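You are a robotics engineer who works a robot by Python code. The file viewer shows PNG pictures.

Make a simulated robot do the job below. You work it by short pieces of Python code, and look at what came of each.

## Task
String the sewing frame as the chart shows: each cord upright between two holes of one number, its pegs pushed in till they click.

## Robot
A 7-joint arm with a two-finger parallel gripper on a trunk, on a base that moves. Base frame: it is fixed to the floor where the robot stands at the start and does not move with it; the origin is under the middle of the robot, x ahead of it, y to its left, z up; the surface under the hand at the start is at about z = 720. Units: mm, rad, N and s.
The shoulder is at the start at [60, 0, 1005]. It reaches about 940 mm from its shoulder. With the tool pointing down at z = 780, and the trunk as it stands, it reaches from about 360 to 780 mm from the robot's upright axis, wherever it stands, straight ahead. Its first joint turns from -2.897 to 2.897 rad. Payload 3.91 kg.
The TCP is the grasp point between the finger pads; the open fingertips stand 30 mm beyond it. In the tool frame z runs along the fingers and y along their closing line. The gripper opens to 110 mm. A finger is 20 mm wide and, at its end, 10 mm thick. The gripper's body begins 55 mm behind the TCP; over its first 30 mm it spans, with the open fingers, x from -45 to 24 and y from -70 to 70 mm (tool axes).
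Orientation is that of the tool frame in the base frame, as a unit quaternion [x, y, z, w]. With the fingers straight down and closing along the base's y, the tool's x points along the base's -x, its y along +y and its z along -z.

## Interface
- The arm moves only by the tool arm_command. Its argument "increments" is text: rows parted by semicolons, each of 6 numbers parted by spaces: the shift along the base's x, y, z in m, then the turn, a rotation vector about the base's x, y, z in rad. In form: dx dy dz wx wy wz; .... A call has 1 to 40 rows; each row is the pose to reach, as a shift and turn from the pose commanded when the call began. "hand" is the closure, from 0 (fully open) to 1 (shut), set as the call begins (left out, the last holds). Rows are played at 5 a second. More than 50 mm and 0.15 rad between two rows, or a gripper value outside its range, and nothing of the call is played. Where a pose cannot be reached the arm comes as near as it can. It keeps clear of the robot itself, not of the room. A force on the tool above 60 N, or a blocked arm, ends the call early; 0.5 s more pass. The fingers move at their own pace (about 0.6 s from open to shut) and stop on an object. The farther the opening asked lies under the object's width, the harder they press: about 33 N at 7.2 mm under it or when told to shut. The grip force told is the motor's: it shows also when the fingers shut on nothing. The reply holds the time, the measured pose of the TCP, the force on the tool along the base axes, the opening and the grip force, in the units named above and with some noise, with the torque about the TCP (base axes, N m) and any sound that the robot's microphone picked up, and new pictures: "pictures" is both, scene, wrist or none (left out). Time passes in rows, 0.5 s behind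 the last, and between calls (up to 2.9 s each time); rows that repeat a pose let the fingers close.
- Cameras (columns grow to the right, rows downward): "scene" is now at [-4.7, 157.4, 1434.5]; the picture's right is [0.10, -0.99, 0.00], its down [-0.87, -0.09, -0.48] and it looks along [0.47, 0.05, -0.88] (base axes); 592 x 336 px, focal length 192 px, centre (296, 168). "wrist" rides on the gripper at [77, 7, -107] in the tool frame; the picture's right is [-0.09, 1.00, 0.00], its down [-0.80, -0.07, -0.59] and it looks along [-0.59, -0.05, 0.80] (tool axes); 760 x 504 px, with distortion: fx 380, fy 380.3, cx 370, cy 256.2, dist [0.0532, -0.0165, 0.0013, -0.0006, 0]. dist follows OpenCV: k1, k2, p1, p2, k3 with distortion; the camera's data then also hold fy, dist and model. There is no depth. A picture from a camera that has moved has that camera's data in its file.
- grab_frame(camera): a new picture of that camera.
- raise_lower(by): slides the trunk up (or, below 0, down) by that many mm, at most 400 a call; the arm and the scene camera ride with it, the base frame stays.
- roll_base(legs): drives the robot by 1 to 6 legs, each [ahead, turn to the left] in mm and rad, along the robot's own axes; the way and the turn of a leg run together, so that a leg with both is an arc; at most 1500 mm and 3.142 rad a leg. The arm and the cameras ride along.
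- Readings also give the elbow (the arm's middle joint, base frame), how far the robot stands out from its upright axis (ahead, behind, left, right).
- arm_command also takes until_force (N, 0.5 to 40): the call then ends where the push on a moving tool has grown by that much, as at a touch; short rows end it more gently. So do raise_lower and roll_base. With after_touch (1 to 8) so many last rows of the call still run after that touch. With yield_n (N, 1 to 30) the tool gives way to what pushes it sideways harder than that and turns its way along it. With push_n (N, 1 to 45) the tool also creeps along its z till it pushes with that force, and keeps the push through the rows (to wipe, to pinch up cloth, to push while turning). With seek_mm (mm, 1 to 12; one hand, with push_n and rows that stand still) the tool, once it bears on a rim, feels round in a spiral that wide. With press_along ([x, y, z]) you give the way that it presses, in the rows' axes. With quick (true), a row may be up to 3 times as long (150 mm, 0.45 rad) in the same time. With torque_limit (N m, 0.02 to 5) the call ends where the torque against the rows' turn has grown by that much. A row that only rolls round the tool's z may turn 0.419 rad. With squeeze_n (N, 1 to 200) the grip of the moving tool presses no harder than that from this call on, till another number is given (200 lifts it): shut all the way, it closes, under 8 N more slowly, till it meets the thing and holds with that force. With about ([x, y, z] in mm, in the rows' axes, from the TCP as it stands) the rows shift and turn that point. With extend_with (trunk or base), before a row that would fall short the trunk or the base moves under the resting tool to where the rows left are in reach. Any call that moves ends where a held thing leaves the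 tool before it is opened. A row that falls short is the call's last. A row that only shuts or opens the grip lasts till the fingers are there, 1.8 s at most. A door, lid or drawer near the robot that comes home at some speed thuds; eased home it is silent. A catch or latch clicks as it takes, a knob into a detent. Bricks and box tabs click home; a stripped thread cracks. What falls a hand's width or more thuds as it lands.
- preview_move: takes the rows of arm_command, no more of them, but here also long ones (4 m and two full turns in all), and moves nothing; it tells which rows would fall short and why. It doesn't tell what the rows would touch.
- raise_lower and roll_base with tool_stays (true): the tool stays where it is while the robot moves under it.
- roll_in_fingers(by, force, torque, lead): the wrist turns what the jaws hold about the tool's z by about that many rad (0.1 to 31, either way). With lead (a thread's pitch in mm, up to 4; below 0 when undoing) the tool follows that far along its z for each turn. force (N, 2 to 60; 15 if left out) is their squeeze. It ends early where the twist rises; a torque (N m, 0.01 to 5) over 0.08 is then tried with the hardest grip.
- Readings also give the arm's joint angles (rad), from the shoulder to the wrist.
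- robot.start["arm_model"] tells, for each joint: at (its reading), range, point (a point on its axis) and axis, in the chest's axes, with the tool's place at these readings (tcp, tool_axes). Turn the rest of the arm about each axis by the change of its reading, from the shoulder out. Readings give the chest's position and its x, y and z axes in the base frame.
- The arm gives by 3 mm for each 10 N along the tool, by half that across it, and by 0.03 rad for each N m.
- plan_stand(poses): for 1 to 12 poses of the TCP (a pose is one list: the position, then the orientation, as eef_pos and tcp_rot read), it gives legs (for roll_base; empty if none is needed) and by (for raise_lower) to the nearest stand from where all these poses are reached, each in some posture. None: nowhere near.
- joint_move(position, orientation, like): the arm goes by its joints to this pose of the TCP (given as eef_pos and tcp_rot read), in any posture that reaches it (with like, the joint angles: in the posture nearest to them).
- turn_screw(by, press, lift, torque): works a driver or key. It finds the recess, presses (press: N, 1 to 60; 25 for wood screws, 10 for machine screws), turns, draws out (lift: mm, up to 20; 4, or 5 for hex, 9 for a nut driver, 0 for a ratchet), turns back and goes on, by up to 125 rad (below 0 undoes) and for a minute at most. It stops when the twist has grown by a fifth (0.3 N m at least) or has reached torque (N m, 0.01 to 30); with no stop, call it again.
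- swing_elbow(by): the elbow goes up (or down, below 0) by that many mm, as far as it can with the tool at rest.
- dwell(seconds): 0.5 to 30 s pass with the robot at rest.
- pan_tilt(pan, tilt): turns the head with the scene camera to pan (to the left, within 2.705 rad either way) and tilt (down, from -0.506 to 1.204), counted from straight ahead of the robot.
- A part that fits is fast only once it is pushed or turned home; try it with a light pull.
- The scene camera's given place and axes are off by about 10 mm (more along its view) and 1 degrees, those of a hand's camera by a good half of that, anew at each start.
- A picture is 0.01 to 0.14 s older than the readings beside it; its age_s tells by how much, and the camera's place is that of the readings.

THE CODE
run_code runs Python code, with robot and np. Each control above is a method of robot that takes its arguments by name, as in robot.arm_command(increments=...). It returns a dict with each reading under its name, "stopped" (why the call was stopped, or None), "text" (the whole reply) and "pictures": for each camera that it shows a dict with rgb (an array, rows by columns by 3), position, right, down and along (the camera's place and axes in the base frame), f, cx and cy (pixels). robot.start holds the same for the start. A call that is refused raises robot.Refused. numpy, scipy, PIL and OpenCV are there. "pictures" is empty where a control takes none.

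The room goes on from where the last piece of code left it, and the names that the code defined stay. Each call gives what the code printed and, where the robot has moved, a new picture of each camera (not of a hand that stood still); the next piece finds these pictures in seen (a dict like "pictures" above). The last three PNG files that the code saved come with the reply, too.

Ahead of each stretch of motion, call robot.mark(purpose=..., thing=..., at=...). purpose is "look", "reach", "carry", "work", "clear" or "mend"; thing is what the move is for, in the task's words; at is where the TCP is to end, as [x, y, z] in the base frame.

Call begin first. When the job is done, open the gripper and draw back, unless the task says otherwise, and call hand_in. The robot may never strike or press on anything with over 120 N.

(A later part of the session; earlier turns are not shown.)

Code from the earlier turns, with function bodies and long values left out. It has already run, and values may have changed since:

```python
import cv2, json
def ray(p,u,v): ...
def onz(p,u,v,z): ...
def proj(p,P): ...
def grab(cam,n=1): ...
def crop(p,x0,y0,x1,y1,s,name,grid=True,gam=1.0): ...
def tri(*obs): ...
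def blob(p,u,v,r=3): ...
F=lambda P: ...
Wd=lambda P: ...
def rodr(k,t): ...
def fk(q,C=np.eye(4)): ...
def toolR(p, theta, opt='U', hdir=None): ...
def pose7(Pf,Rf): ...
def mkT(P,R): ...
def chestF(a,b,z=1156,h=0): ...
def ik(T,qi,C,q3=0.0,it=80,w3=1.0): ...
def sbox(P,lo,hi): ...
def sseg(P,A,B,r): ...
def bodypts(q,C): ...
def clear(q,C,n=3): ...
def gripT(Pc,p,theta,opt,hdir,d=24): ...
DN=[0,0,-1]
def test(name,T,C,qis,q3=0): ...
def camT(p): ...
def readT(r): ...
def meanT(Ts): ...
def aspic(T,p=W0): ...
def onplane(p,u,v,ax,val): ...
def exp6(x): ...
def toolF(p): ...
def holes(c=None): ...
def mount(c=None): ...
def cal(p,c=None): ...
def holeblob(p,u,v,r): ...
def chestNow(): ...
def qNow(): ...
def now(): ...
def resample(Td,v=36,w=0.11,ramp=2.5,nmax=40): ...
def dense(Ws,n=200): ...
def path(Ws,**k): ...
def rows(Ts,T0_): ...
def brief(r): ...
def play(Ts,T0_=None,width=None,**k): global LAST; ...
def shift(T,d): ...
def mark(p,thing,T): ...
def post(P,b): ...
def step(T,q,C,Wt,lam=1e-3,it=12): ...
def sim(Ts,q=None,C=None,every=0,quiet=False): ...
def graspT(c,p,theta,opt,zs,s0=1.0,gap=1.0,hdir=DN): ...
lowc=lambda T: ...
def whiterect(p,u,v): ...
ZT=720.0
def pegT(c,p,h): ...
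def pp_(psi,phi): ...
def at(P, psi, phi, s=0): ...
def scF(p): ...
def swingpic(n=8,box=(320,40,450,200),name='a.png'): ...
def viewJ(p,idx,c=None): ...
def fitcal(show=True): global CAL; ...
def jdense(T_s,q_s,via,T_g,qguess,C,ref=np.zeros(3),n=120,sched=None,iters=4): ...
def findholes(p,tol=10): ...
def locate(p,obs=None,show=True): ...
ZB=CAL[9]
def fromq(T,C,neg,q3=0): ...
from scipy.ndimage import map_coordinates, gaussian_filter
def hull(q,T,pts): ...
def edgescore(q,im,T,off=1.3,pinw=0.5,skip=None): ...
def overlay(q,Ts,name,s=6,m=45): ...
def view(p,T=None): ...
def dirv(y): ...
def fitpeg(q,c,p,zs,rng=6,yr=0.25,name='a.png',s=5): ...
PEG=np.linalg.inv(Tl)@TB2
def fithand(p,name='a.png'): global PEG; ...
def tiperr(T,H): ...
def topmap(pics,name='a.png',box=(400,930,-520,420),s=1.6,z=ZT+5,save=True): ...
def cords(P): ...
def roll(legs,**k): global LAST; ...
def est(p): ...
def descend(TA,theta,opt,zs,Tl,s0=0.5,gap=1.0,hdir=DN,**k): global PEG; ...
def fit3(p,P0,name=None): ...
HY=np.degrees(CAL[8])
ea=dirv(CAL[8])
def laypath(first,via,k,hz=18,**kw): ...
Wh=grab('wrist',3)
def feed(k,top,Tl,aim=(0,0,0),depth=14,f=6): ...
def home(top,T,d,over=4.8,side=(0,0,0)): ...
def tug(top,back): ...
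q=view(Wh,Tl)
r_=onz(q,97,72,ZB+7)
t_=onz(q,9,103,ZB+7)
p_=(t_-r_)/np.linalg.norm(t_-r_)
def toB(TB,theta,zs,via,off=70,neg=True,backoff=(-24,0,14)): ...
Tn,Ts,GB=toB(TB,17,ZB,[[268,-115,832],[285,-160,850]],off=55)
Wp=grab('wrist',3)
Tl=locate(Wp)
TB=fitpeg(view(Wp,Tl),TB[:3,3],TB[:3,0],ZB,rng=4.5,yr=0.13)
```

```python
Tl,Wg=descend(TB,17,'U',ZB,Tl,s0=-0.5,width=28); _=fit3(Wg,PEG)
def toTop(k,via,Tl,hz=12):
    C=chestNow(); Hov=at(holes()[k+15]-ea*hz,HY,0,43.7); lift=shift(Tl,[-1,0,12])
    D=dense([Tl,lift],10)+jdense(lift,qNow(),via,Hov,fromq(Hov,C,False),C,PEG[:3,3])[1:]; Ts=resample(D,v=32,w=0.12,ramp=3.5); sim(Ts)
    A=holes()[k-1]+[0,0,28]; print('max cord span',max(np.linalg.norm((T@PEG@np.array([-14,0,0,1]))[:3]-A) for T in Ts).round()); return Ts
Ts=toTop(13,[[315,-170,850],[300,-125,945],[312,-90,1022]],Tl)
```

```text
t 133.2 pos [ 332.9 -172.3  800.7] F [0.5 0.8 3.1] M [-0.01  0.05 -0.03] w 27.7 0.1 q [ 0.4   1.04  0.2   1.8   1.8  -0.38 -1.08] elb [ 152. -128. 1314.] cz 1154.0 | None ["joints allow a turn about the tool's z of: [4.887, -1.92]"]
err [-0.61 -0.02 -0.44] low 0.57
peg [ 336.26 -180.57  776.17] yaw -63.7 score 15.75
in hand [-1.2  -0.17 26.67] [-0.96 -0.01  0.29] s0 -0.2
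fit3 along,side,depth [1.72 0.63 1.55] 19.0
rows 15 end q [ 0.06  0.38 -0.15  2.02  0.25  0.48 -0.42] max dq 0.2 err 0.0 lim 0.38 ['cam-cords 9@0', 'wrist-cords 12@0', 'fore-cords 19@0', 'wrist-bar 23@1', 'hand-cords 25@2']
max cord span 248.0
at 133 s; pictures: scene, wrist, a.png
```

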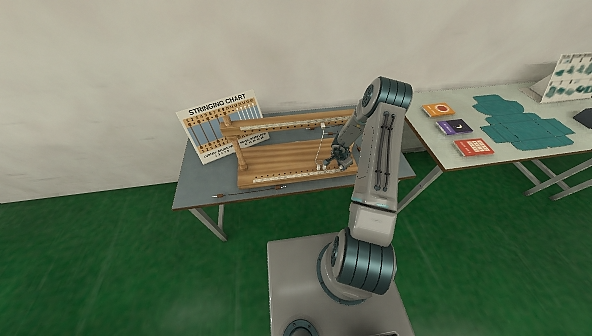

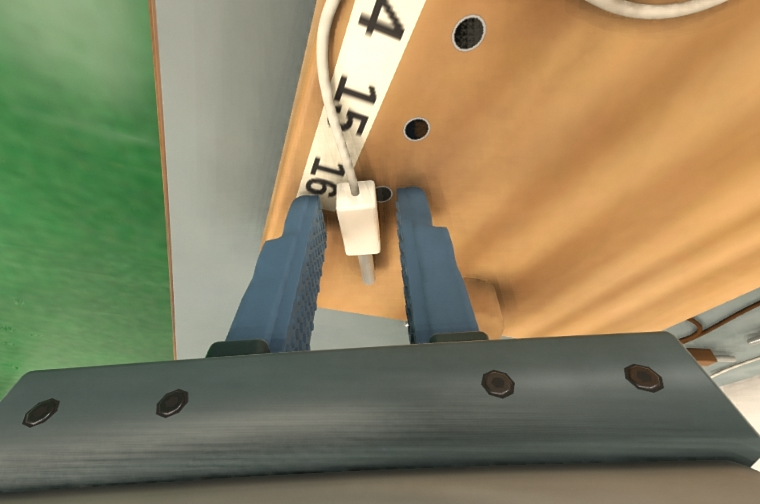

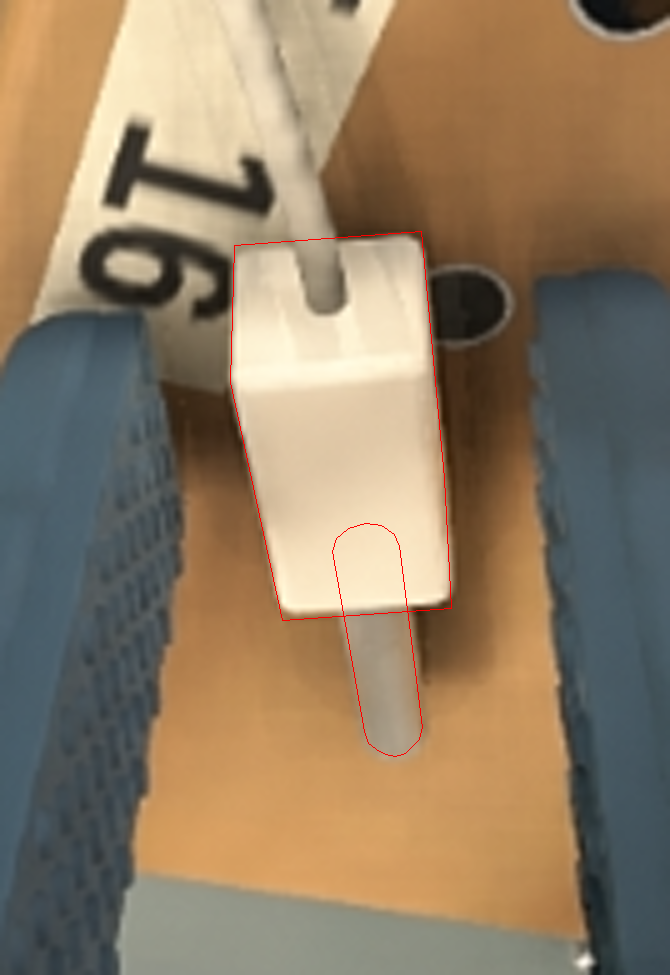

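```python
def fithand(p,name='a.png'):
    global PEG
    q=aspic(mount()); q['rgb']=p['rgb']; f=p['rgb'].astype(float); im=[gaussian_filter(f[:,:,k],0.7) for k in range(3)]
    mk=lambda x:PEG@exp6([x[0],x[1],0,0,0,0])
    G=[(i,j) for i in np.arange(-3.6,3.7,.3) for j in np.arange(-.9,1,.3)]; sc=[edgescore(q,im,mk(x),pinw=1.0) for x in G]; x=G[int(np.argmax(sc))]
    print('in hand along, side',np.round(x,2),round(max(sc),2)); PEG=mk(x)
    if name: overlay(q,[PEG],name,4,30)
PEG=PEG@exp6([-0.6,0,-0.55,0,0,0]); H=holes()[28]
mark('carry','white cord, upper peg to hole 13',at(H,HY,0,14))
play([shift(Tl,[0,0,0.3])]*4+Ts,Tl,width=0)
Wh=grab('wrist',3); Tl=locate(Wh); fithand(Wh); print(tiperr(Tl,H),(Tl@PEG)[:3,0])
```

```text
t 137.6 pos [ 325.6  -80.1 1069.5] F [ 0.1  0.5 -0.3] M [-0.02  0.01  0.  ] w 12.7 32.6 q [-0.09  0.4  -0.33  2.    0.4   0.5  -0.54] elb [  13.    2. 1493.] cz 1153.9 | None ["joints allow a turn about the tool's z of: [4.189, -3.84]"]
holes [8, 9, 10, 11, 15, 16] shift [ 0.49  0.5  -0.49] [0.12 0.07 0.08] rms px 0.02
in hand along, side [ 1.2 -0. ] 14.47
[-10.04  -0.35  -0.01] [ 1.    0.01 -0.  ]
at 138 s; pictures: scene, wrist, a.png
```

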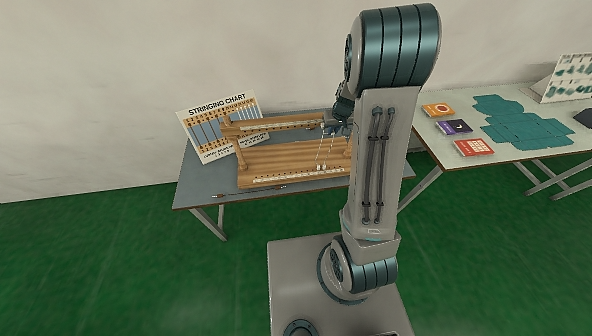

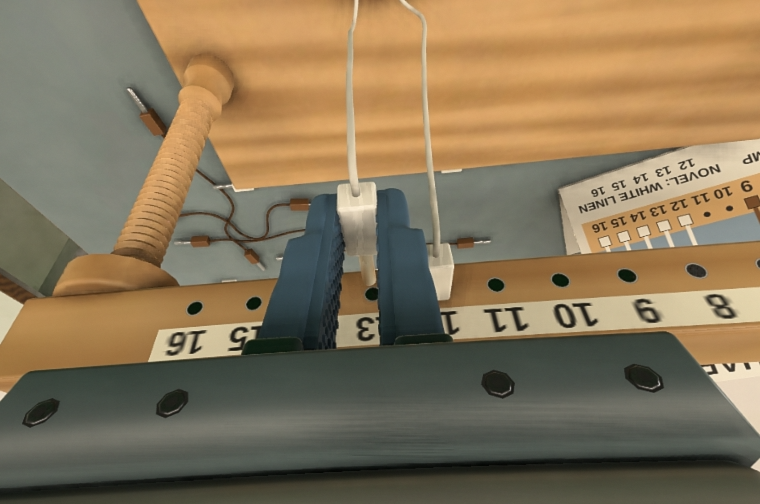

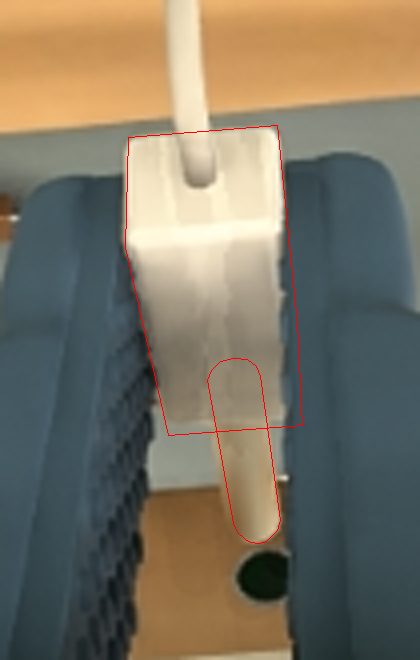

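```python
mark('work','white cord, upper peg into hole 13',at(H,HY,0,14))
ok,T,d=feed(13,1,Tl,aim=(0,0.6,0.4))
if ok: r=home(1,T,d); W=grab('wrist',2); print(tiperr(locate(W),H))
```

```text
t 139.7 pos [ 347.3  -80.9 1069.5] F [-2.2  0.1  1.4] M [-0.01  0.06  0.05] w 12.7 32.7 q [-0.09  0.44 -0.32  1.94  0.39  0.52 -0.53] elb [  27.    2. 1483.] cz 1153.9 | None ["joints allow a turn about the tool's z of: [4.189, -3.665]"]
holes [8, 9, 10, 11, 15, 16] shift [-0.15  0.01  0.57] [ 1.3  -0.07 -0.03] rms px 0.04
tip [11.96  0.57  0.52]
t 141.2 pos [ 365.3  -79.8 1070.4] F [-12.7   1.4   0.3] M [0.04 0.16 0.07] w 12.7 32.7 q [-0.09  0.48 -0.32  1.86  0.39  0.56 -0.51] elb [  38.   12. 1476.] cz 1154.5 | None ["joints allow a turn about the tool's z of: [4.014, -3.665]", 'heard: snap']
holes [9, 10, 11, 15, 16] shift [-0.8  -1.18 -1.09] [0.31 0.16 1.95] rms px 0.04
[30.18  0.88  0.46]
at 141 s; pictures: scene, wrist
```

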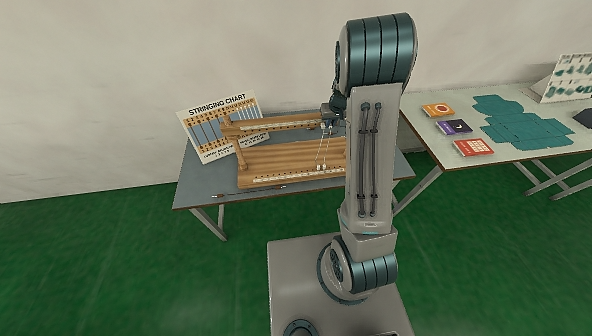

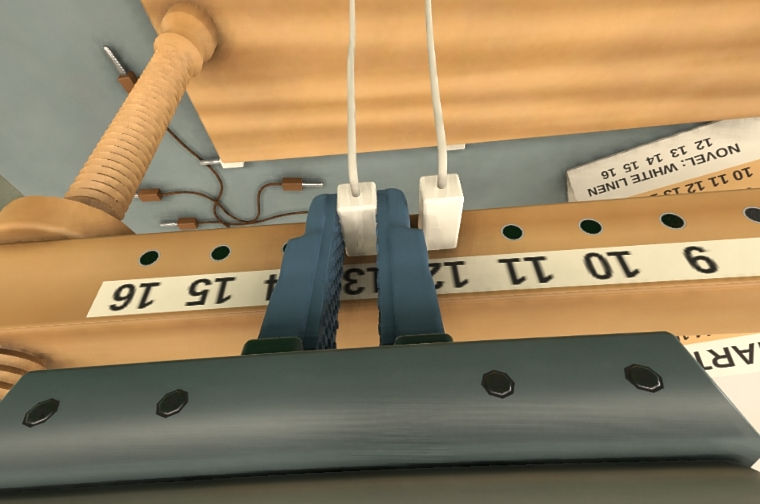

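```python
tug(1,8.3); STR=[12,13]
def rollh(p,deg):  # approach direction leaned about the peg's axis
    return rodr(np.array(p,float)/np.linalg.norm(p),np.radians(deg))@np.array([0,0,-1.])
def leave(G,TravP,via,dx,pre=(0,-6,55),mid=(-8,-22,260),neg=False):
    Tn=now(); C=chestNow(); out=shift(Tn,-Tn[:3,2]*35); Trav=mkT(TravP,G[:3,:3])
    D=dense([shift(Tn,ea*1.0),out],15)+jdense(out,qNow(),via,Trav,fromq(Trav,C,neg),C)[1:]; Ts=resample(D,w=0.14); q=sim(Ts)
    sim(path([shift(Trav,[dx,0,0]),shift(G,mid),shift(G,pre),G]),q,shift(C,[dx,0,0])); return Tn,Ts,Trav
hd=rollh([0,1,0],5); print(hd)
G=graspT([586,26,727],[0,1,0],26,'D',ZT,gap=2.5,hdir=hd)
Tn,Ts,Trav=leave(G,[330,5,1200],[[345,-60,1160]],250,mid=(0,-15,260))
```

```text
t 142.0 pos [ 364.9  -79.7 1070. ] F [5.7 1.  0.8] M [ 0.01 -0.11  0.  ] w 12.7 32.7 q [-0.09  0.47 -0.32  1.88  0.39  0.54 -0.52] elb [  38.    3. 1477.] cz 1155.2 | None ["joints allow a turn about the tool's z of: [4.014, -3.665]"]
[-0.09  0.   -1.  ]
rows 17 end q [-0.18  0.44 -0.47  1.58  0.61  1.42  1.15] max dq 0.13 err 0.0 lim 0.58 ['hand-bar 61@0', 'hand-cords 69@0', 'flange-bar 74@0', 'hand-postR 76@0', 'flange-cords 82@0']
rows 15 end q [-0.05  1.24 -0.26  1.57  1.07  0.82  0.59] max dq 0.08 err 0.0 lim 0.59 ['hand-board 18@14', 'flange-board 48@14', 'hand-table 57@14', 'fore-bar 60@13', 'upper-bar 83@14']
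at 142 s; pictures: scene, wrist
```

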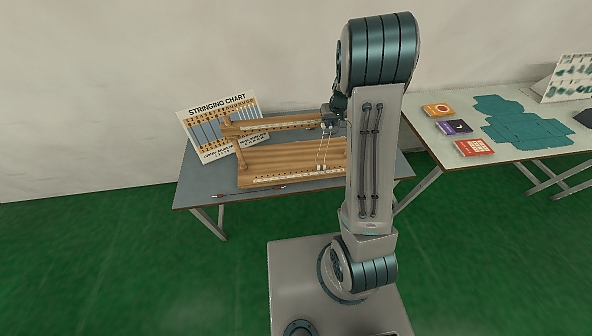

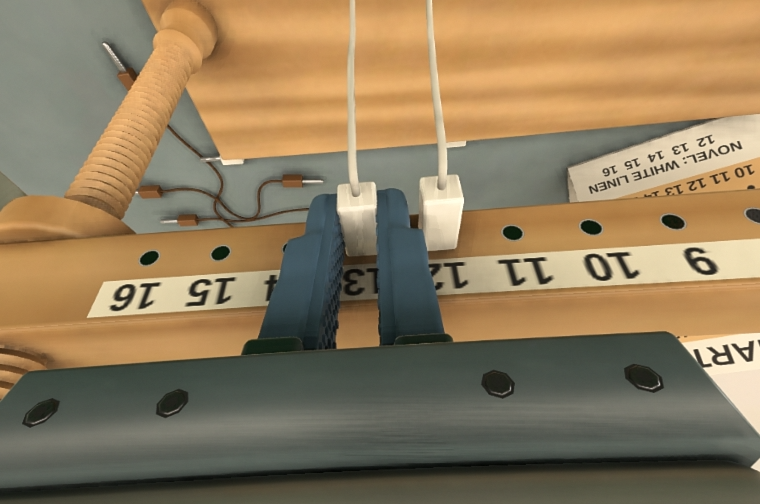

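```python
def fetch(Tn,Ts,Trav,G,legs,thing,c,p,w=26,pre=(0,-6,55),mid=(-8,-22,260),rel=21):
    mark('clear','strung cord',Trav); play([shift(Tn,ea*1.0)]*3+Ts,Tn,width=rel)
    mark('reach',thing,G); roll(legs)
    Tn=now(); Ts=path([Tn,shift(G,mid),shift(G,pre)],v=42); sim(Ts); play(Ts,Tn,width=w)
    Wp=grab('wrist',3); Tl=est(Wp); return Wp,Tl,fitpeg(view(Wp,Tl),c,p,ZT,s=4)
Wp,Tl,TA=fetch(Tn,Ts,Trav,G,[[250,0]],'white cord behind the board',[586,26],[0,1,0],w=23,pre=(5,-4,60),mid=(0,-15,260))
q=view(Wp,Tl); crop(Wp,200,100,460,340,4,'b.png')
```

```text
t 146.3 pos [ 326.     4.1 1200.2] F [-0.2  0.5  1. ] M [0. 0. 0.] w 20.7 0.0 q [-0.26  0.45 -0.57  1.58  0.66  1.45  1.12] elb [  25.   28. 1482.] cz 1153.7 | None ["joints allow a turn about the tool's z of: [2.094, -4.363]"]
t 148.4 pos [ 577.1    4.3 1198.9] F [ 0.4 -0.5 -0.9] M [0.03 0.01 0.04] w 20.7 0.0 q [-0.26  0.45 -0.57  1.58  0.66  1.44  1.12] elb [ 272.   26. 1482.] cz 1153.5 | None []
base [  20.44   -0.29 1153.5 ] -0.005
rows 12 end q [-0.12  1.13 -0.37  1.62  1.08  0.92  0.62] max dq 0.08 err 0.0 lim 0.57 ['fore-bar 74@11', 'hand-board 77@11', 'hand-bar 86@4', 'flange-board 106@11', 'wrist-bar 113@8']
t 151.2 pos [593.8  10.6 813.7] F [0.1 0.6 0.4] M [-0.01  0.    0.  ] w 22.9 0.1 q [-0.09  1.11 -0.32  1.62  1.03  0.89  0.65] elb [ 435.   17. 1290.] cz 1153.9 | None ["joints allow a turn about the tool's z of: [2.443, -5.061]"]
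peg [585.33  27.13 727.  ] yaw 90.2 score 19.6
at 151 s; pictures: scene, wrist, a.png, b.png
```

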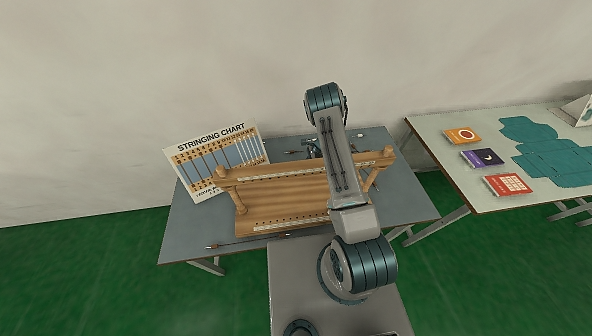

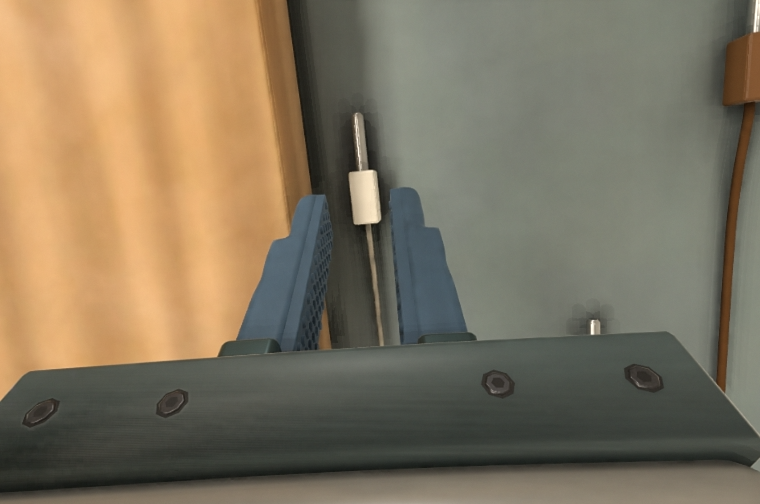

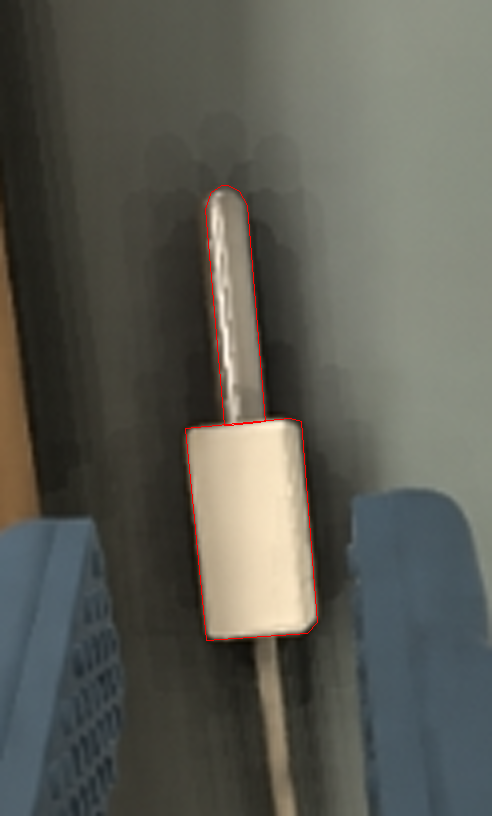

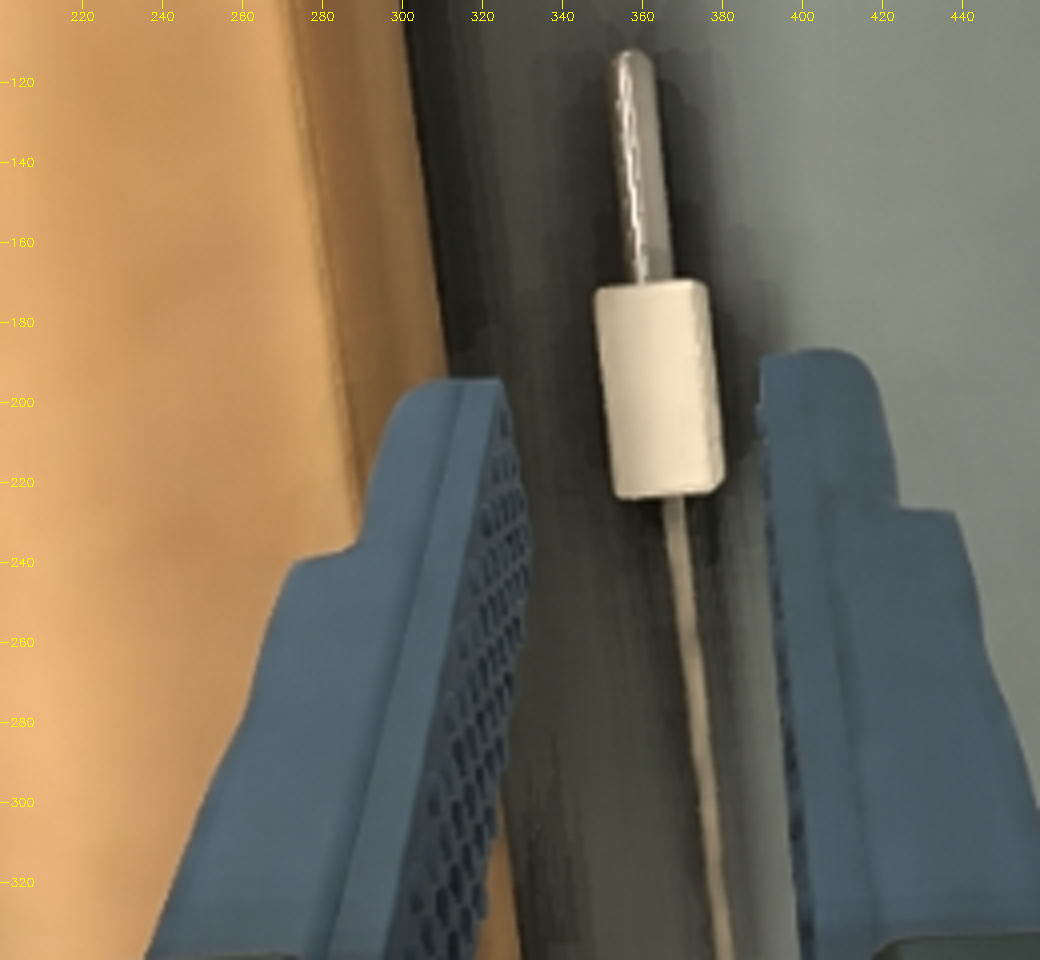

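```python
print(onz(q,280,170,ZB),onz(q,308,170,ZT))
Tl,Wg=descend(TA,26,'D',ZT,Tl,gap=2.6,hdir=rollh(TA[:3,0],5)); _=fit3(Wg,np.linalg.inv(Tl)@TA)
```

```text
[555.11  42.82 769.17] [553.43  44.16 720.  ]
t 152.4 pos [588.9  14.3 754.4] F [0.4 0.5 0.4] M [-0.01 -0.03  0.01] w 22.9 0.0 q [-0.06  1.24 -0.27  1.56  1.07  0.83  0.6 ] elb [ 451.    8. 1243.] cz 1153.9 | None ["joints allow a turn about the tool's z of: [2.443, -5.061]"]
err [ 1.08 -0.5   0.66] low 3.31
peg [584.6   27.11 727.  ] yaw 89.8 score 17.0
in hand [-0.56 -1.74 30.71] [0.9  0.   0.44] s0 0.2
fit3 along,side,depth [-0.07 -0.91  1.79] 22.6
at 152 s; pictures: scene, wrist, a.png
```

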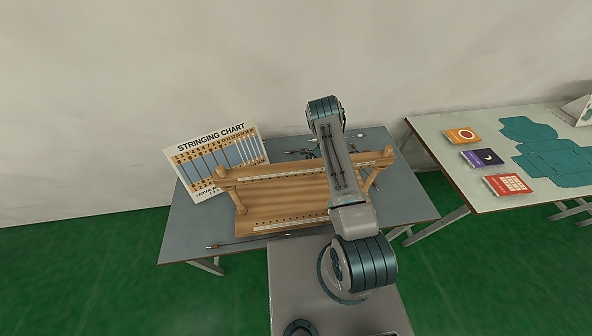

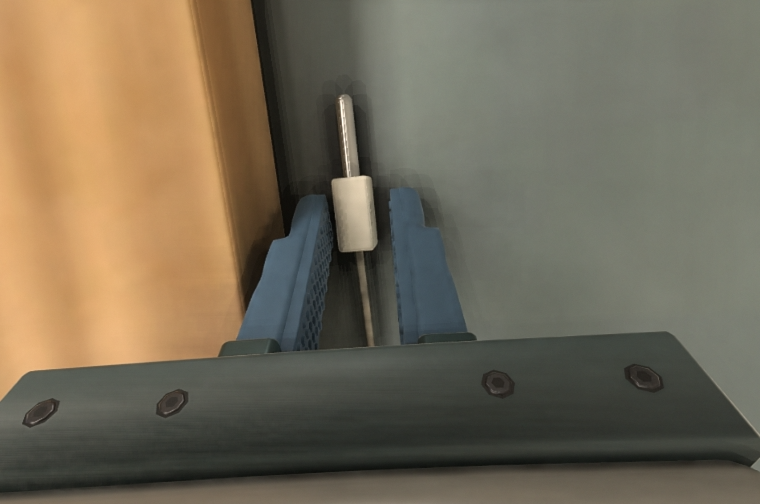

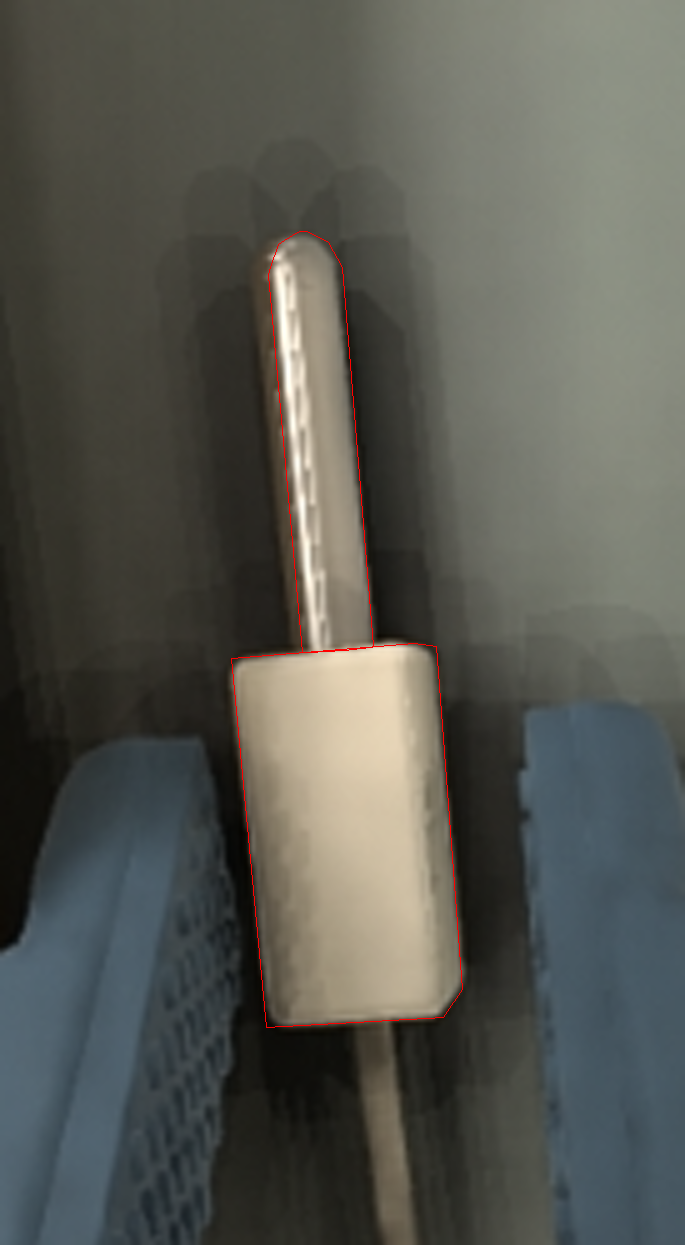

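```python
play([shift(Tl,[-1.3,0,-1.0])]*3,Tl,width=0)
Wg2=grab('wrist',3); T2=est(Wg2); print(lowc(T2)-ZT, T2[:3,3]-Tl[:3,3])
PEG=PEG@exp6([0,0,-1.55,0,0,0]); fithand(Wg2); _=fit3(Wg2,PEG); Tl=T2
```

```text
t 153.1 pos [588.   14.6 754.6] F [ 1.2 -0.3  2.2] M [-0.01 -0.   -0.02] w 12.8 33.7 q [-0.05  1.24 -0.26  1.56  1.08  0.83  0.59] elb [ 450.    7. 1244.] cz 1154.0 | None ['mean force: [0.54, 1.01, 2.42]', "joints allow a turn about the tool's z of: [2.443, -5.061]"]
2.6738354169636978 [-1.23  0.49 -0.63]
in hand along, side [-0. -0.] 19.16
fit3 along,side,depth [-0.15 -0.14  2.2 ] 19.7
at 153 s; pictures: scene, wrist, a.png
```

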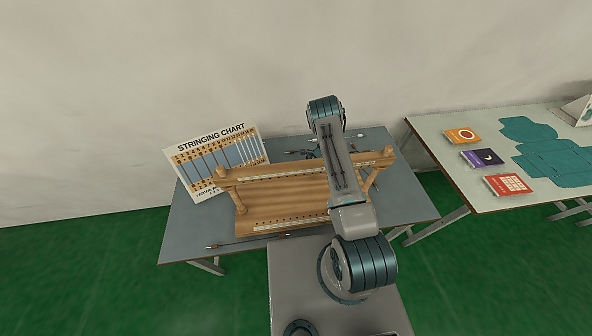

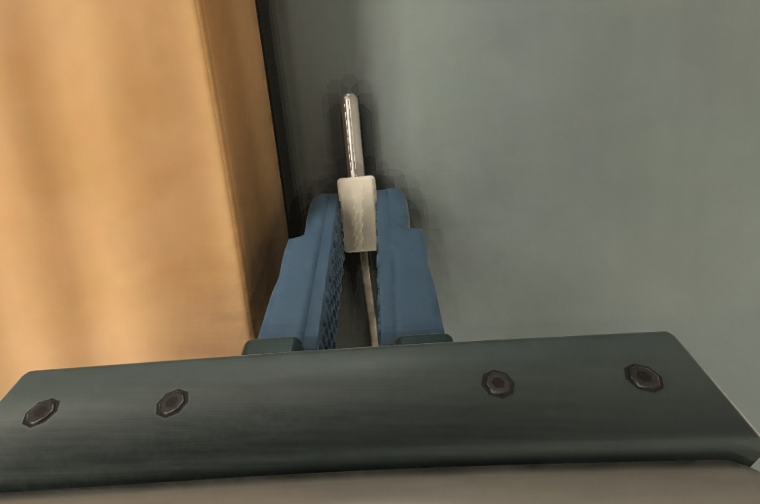

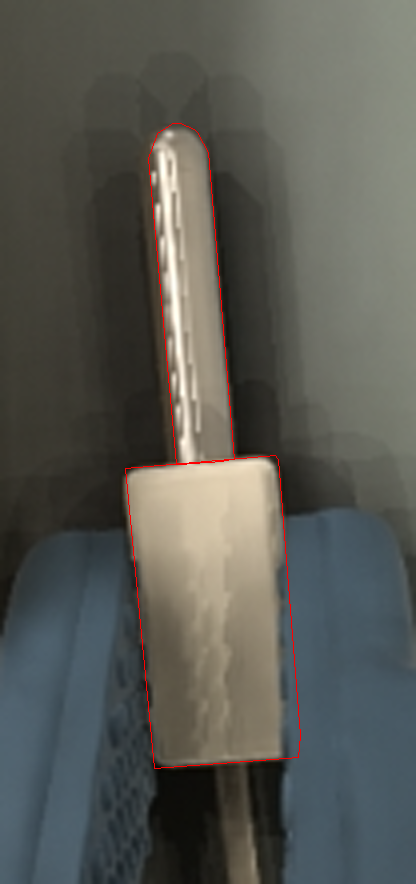

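```python
PEG=PEG@exp6([0,0,0.5,0,0,0])
up=[Tl,at([587,13,745],90,0,-14),at([590,10,795],90,3,-14),at([592,-65,908],100,13,-14),at([594,-190,982],135,23,-14),at([595,-285,1016],165,25,-14),at([595,-303,1043],172,25,-14),at([597,-315,1078],177,25,-14),at([606,-385,1112],180,25,-14)]
Ts=resample(dense(up,300),v=30,w=0.12,ramp=4); sim(Ts)
mark('carry','third white cord to hole 14',at(holes()[13],180,90,14))
play(Ts,Tl); Wc=grab('wrist',1); crop(Wc,200,0,760,260,2.6,'a.png')
```

```text
rows 26 end q [ 0.41  0.84 -0.48  1.03  0.34  1.36 -0.82] max dq 0.14 err 0.0 lim 0.64 ['hand-board 18@0', 'flange-board 48@0', 'fore-bar 55@1', 'hand-table 58@0', 'cam-postR 71@16']
t 158.8 pos [ 592.3 -386.  1134.9] F [-0.4 -0.3 -0.2] M [-0.03  0.01  0.  ] w 12.8 33.1 q [ 0.44  0.82 -0.39  1.05  0.28  1.34 -0.8 ] elb [ 346. -146. 1389.] cz 1154.0 | None ["joints allow a turn about the tool's z of: [4.189, -2.443]"]
at 160 s; pictures: scene, wrist, a.png
```

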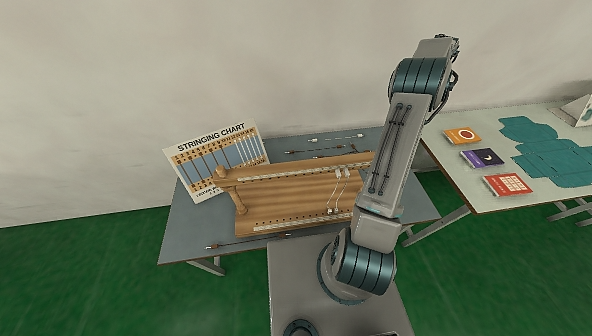

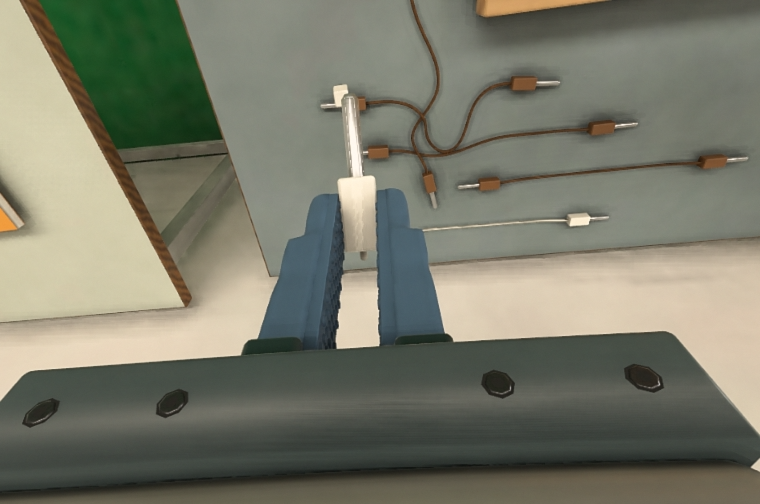

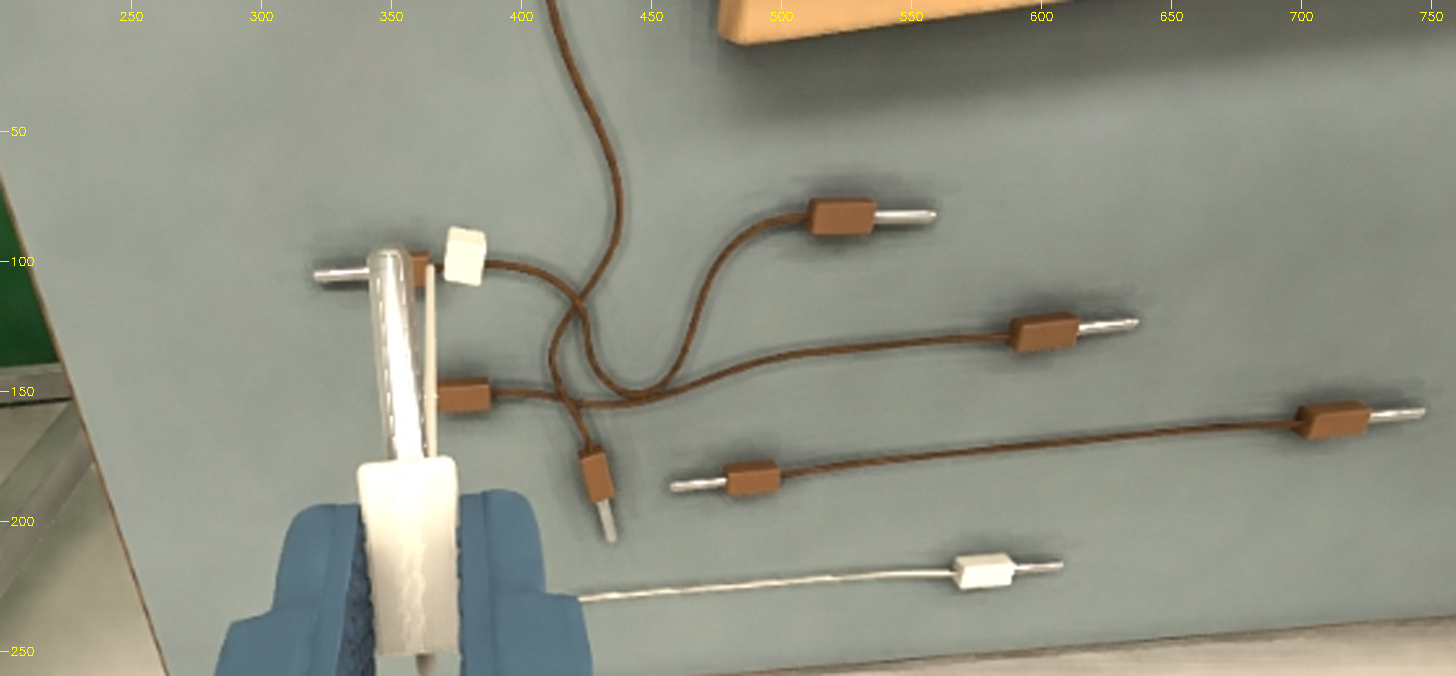

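```python
roll([[-250,0]]); r=robot.dwell(seconds=4); swingpic(4,(300,0,430,200),'b.png')
Tn,Ts=laypath([at([357,-398,1075],180,25,-14),at([357,-397,1047],180,25,-14),at([353,-380,1022],180,27,-14),at([340,-343,990],180,34,-14)],[[322,-285,945],[316,-205,900],[328,-138,864]],14,hz=20,v=24)
play(Ts,Tn)
Wh=grab('wrist',3); Tl=locate(Wh); H=holes()[13]; fithand(Wh); print(tiperr(Tl,H))
```

```text
t 165.7 pos [ 344.7 -385.5 1134.2] F [-0.3  0.3 -0.7] M [ 0.03 -0.01  0.  ] w 12.8 32.7 q [ 0.44  0.82 -0.39  1.05  0.28  1.34 -0.8 ] elb [  96. -146. 1393.] cz 1153.1 | None []
base [-227.96    0.06 1153.1 ] -0.007
rows 27 end q [ 0.36  1.11  0.    2.24 -0.36 -1.31 -0.08] max dq 0.18 err 0.0 lim 0.25 ['hand-bar 25@8', 'hand-postR 27@10', 'hand-cords 46@16', 'flange-bar 50@10', 'flange-postR 56@12']
t 181.3 pos [ 313.6 -110.8  845.4] F [ 0.5 -0.1 -0.5] M [ 0.03 -0.01  0.03] w 12.8 32.6 q [ 0.55  1.13  0.18  2.24 -0.37 -1.25 -0.27] elb [ 143. -187. 1279.] cz 1152.8 | None ["joints allow a turn about the tool's z of: [4.887, -4.538]"]
holes [15, 16] shift [-0.04 -0.92 -0.75] [ 0.05  0.09 -0.15] rms px 0.04
in hand along, side [-0.  -0.3] 14.84
[-2.22  0.24 17.29]
at 181 s; pictures: scene, wrist, b.png, a.png
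```

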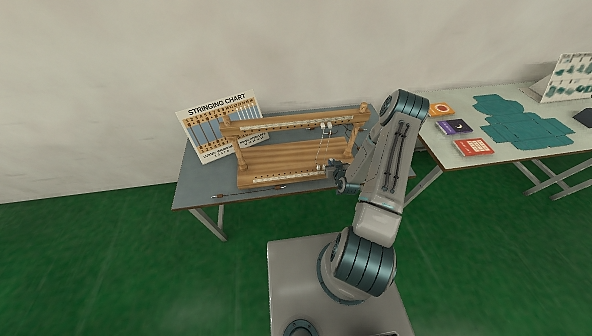

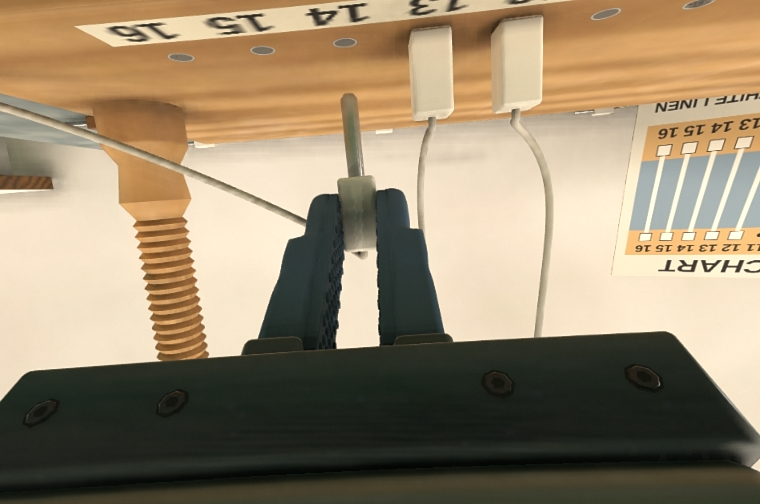

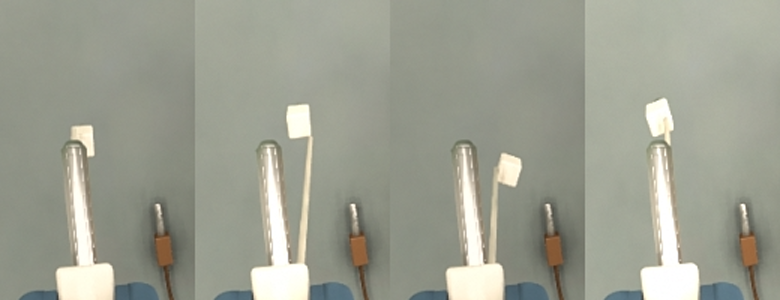

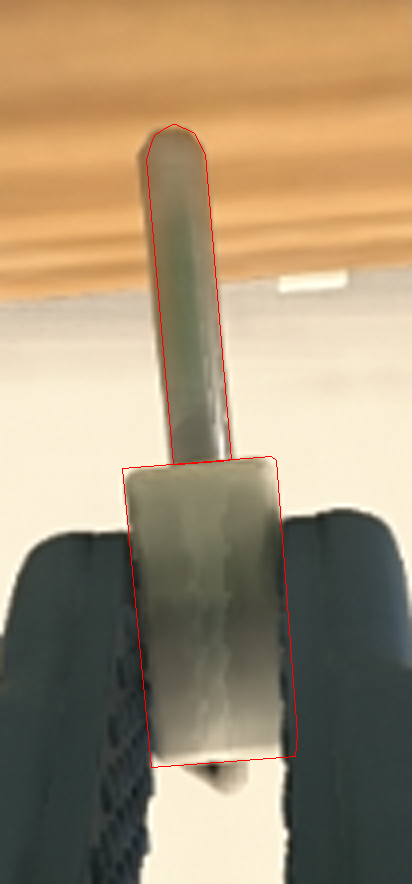

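```python
_fh=findholes
def findholes(p,tol=10):
    out=dict(_fh(p,tol)); q=cal(p); Hs=holes(); uv=proj(q,Hs); f=p['rgb'].astype(float); s=(f[:,:,0]-f[:,:,2])/(f[:,:,0]+5)
    n,l,st,ce=cv2.connectedComponentsWithStats((s<0.36).astype(np.uint8))
    for i,(P,(u,v)) in enumerate(zip(Hs,uv)):
        D=P-q['position']; d=D@q['along']
        if i in out or d<30 or d>260 or np.linalg.norm(D)>1.6*d or not(8<u<752 and 5<v<345) or (i<16 and D[2]>-8) or (i>=16 and D[0]<15): continue
        k=1+np.argmin(np.hypot(ce[1:,0]-u,ce[1:,1]-v))
        if np.hypot(*(ce[k]-[u,v]))>tol: continue
        t=np.linspace(0,2*np.pi,24,endpoint=False); rp=proj(q,P+4.2*(np.c_[np.cos(t),np.sin(t),0*t] if i<16 else np.c_[0*t,np.cos(t),np.sin(t)])); A=cv2.contourArea(rp.astype(np.float32)); x,y,w,h,ar=st[k]
        if not(0.7*A<ar<1.35*A+8) or x<2 or y<2 or x+w>758 or abs(w-np.ptp(rp[:,0]))>0.1*w+1.5 or abs(h-np.ptp(rp[:,1]))>0.1*h+2: continue
        out[i]=tuple(ce[k])
    return sorted(out.items())
Tl=locate(Wh); print(tiperr(Tl,H), tiperr(est(Wh),H), proj(view(Wh,Tl),[H,(Tl@PEG@np.array([43.7,0,0,1]))[:3]])); crop(Wh,310,20,390,120,9,'a.png')
```

```text
holes [11, 14, 15, 16] shift [ 0.3  -0.99 -0.91] [ 0.24  0.02 -1.37] rms px 0.1
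[-1.88  0.11 17.13] [-1.86  1.01 18.67] [[344.57  42.35]
 [348.84  92.37]]
at 181 s; pictures: a.png
```

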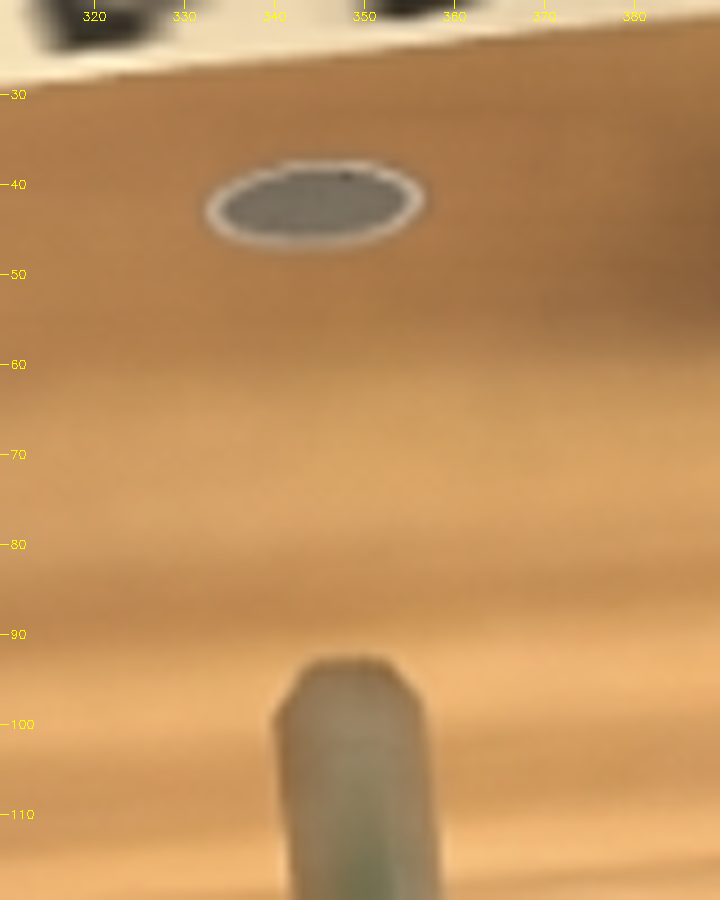

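```python
mark('work','white cord, lower peg into hole 14',at(H,180+HY,90,14))
ok,T,d=feed(14,0,Tl,aim=(-0.7,0.4,0))
if ok: r=home(0,T,d,over=4.0); W=grab('wrist',2); print(tiperr(est(W),H))
S=grab('scene',4); crop(S,290,110,400,200,10,'a.png')
```

```text
t 183.4 pos [ 316.  -110.4  814.2] F [-2.   1.1  1.5] M [0.04 0.07 0.02] w 12.8 32.8 q [ 0.55  1.22  0.18  2.18 -0.39 -1.26 -0.27] elb [ 150. -186. 1250.] cz 1153.4 | None ["joints allow a turn about the tool's z of: [4.887, -4.538]"]
tip [ -0.29   0.93 -11.87]
t 185.3 pos [ 314.  -111.5  797.1] F [-3.7  0.9 14.8] M [ 0.09 -0.13  0.04] w 12.8 33.1 q [ 0.56  1.28  0.18  2.14 -0.4  -1.29 -0.29] elb [ 153. -194. 1226.] cz 1155.8 | None ["joints allow a turn about the tool's z of: [4.887, -4.363]", 'heard: snap']
[ -0.71   0.99 -29.15]
at 185 s; pictures: scene, wrist, a.png
```

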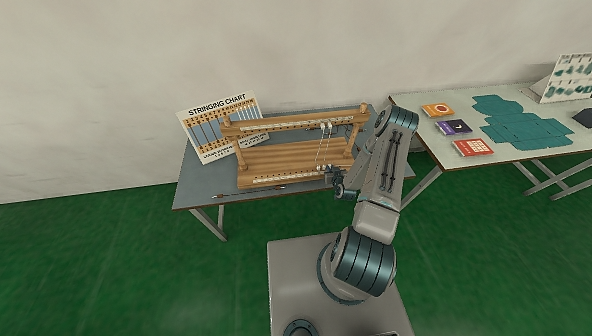

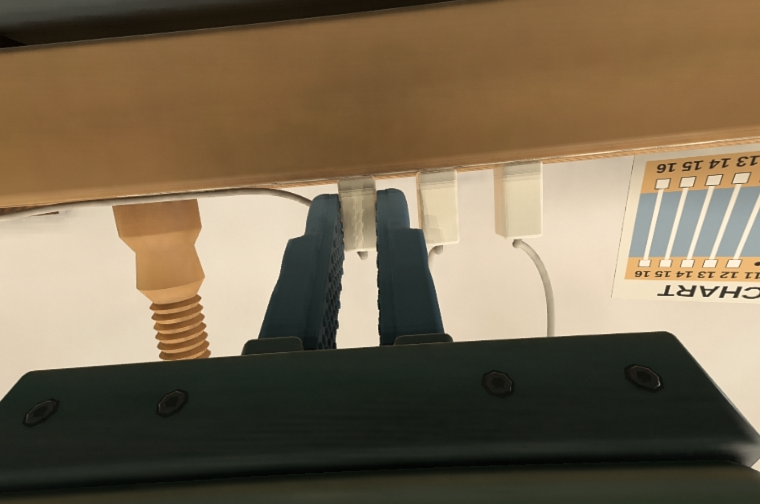

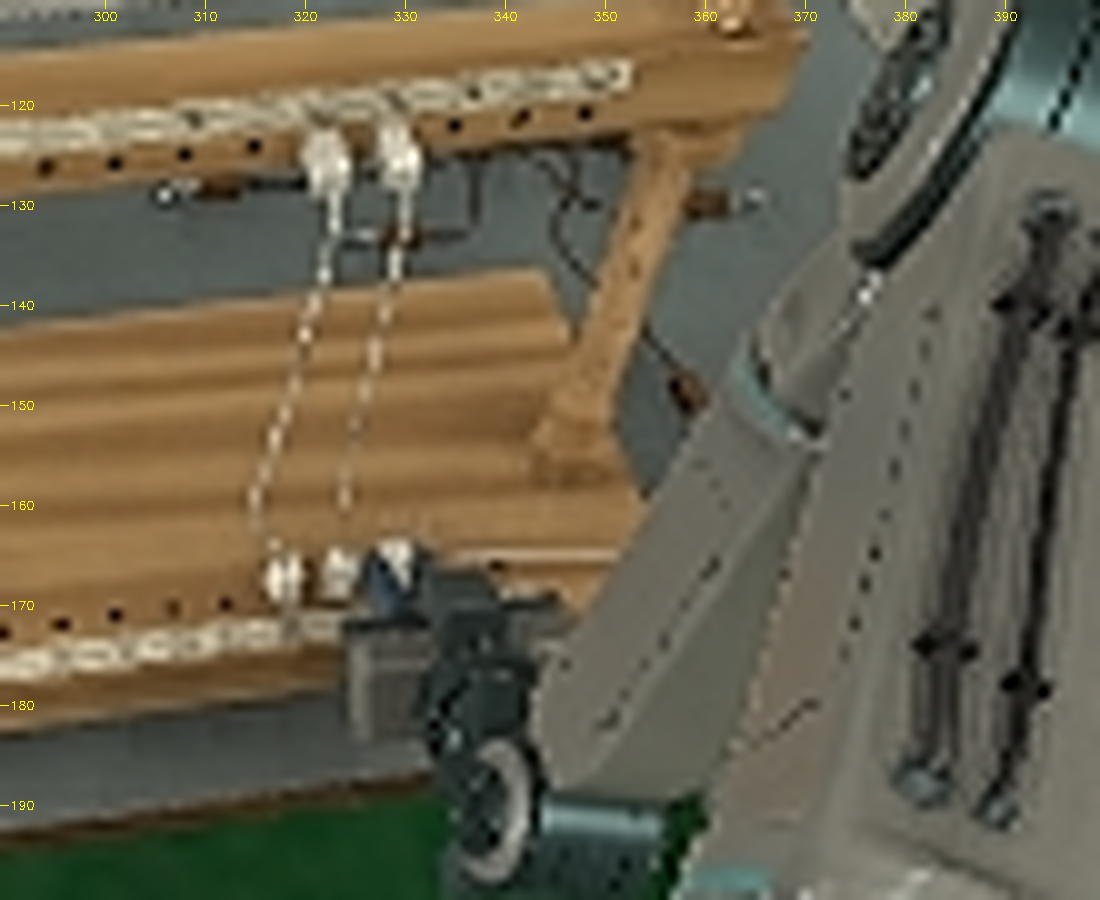

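```python
tug(0,7.3)
TB=pegT([338,-340,727],dirv(np.radians(-75)),DN)
Tn,Ts,GB=toB(TB,17,ZT,[[272,-150,835],[290,-250,850]],off=80)
mark('reach','free peg of the white cord at 14',GB)
play([shift(Tn,[0,0,-0.8])]*3+Ts,Tn,width=21)
Wp=grab('wrist',3); Tl=est(Wp); print(proj(view(Wp,Tl),TB[:3,3]))
```

```text
t 185.9 pos [ 314.9 -109.4  796.7] F [-1.8  0.9 -5.8] M [-0.    0.17  0.04] w 12.8 33.0 q [ 0.56  1.27  0.18  2.14 -0.4  -1.27 -0.28] elb [ 155. -193. 1232.] cz 1154.8 | None ["joints allow a turn about the tool's z of: [4.887, -4.363]"]
rows 20 end q [ 0.67  1.04  0.24  1.62  2.1  -0.47 -1.47] max dq 0.19 err 0.0 lim 0.24 ['wrist-postR 4@16', 'hand-postR 9@14', 'fore-postR 11@16', 'wrist-bar 15@16', 'flange-postR 17@16']
rows 5 end q [ 0.64  1.24  0.2   1.45  2.05 -0.43 -1.44] max dq 0.08 err 0.0 lim 0.77 ['wrist-postR 8@1', 'wrist-bar 15@0', 'fore-postR 15@1', 'hand-postR 19@2', 'fore-bar 22@0']
t 192.1 pos [ 326.1 -318.6  834. ] F [ 0.2 -0.1 -0.5] M [0.   0.01 0.  ] w 20.6 0.0 q [ 0.69  1.05  0.27  1.62  2.05 -0.5  -1.43] elb [ 105. -215. 1315.] cz 1154.6 | None ["joints allow a turn about the tool's z of: [4.887, -1.571]"]
[[372.22 120.22]]
at 192 s; pictures: scene, wrist
```

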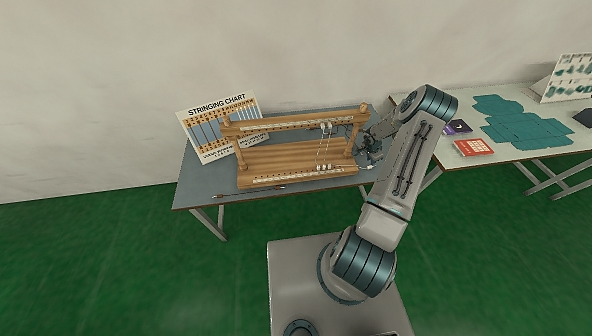

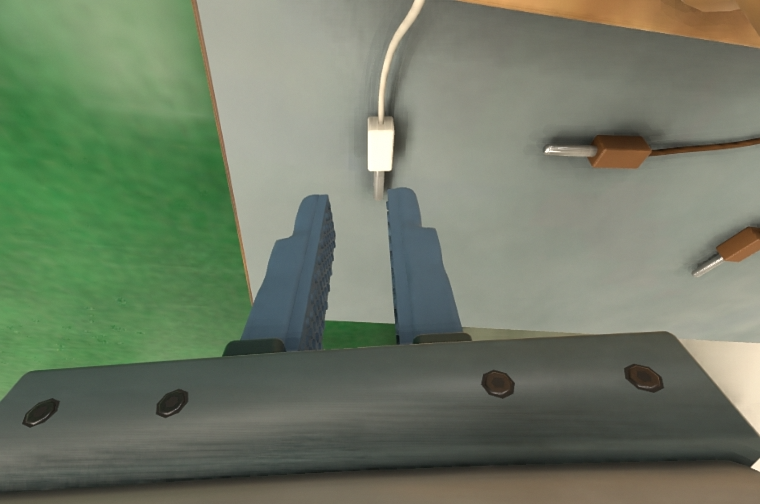

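```python
def guess(q,rear,tip,zs):
    r_=onz(q,*rear,zs+7); t_=onz(q,*tip,zs+7); p_=(t_-r_)/np.linalg.norm(t_-r_); print('len',np.linalg.norm(t_-r_).round(1)); return r_+14*p_,p_
q=view(Wp,Tl); c_,p_=guess(q,(381,123),(379,199),ZT); TB=fitpeg(q,c_,p_,ZT,rng=3,yr=0.13,s=4)
for th in (17,12):
    G=graspT(TB[:3,3],TB[:3,0],th,'U',ZT); sim(path([Tl,shift(G,[0,0,20]),G]))
```

```text
len 57.6
peg [ 344.9  -354.71  727.  ] yaw -80.0 score 16.55
rows 5 end q [ 0.68  1.28  0.25  1.37  2.08 -0.52 -1.43] max dq 0.1 err 0.0 lim 0.76 ['wrist-postR 1@1', 'wrist-bar 4@1', 'fore-postR 8@1', 'fore-bar 11@1', 'flange-postR 15@1']
rows 5 end q [ 0.74  1.3   0.33  1.32  2.21 -0.57 -1.62] max dq 0.12 err 0.0 lim 0.64 ['wrist-bar 4@1', 'wrist-postR 5@1', 'fore-bar 11@1', 'fore-postR 12@1', 'flange-bar 18@1']
at 192 s; pictures: a.png
```

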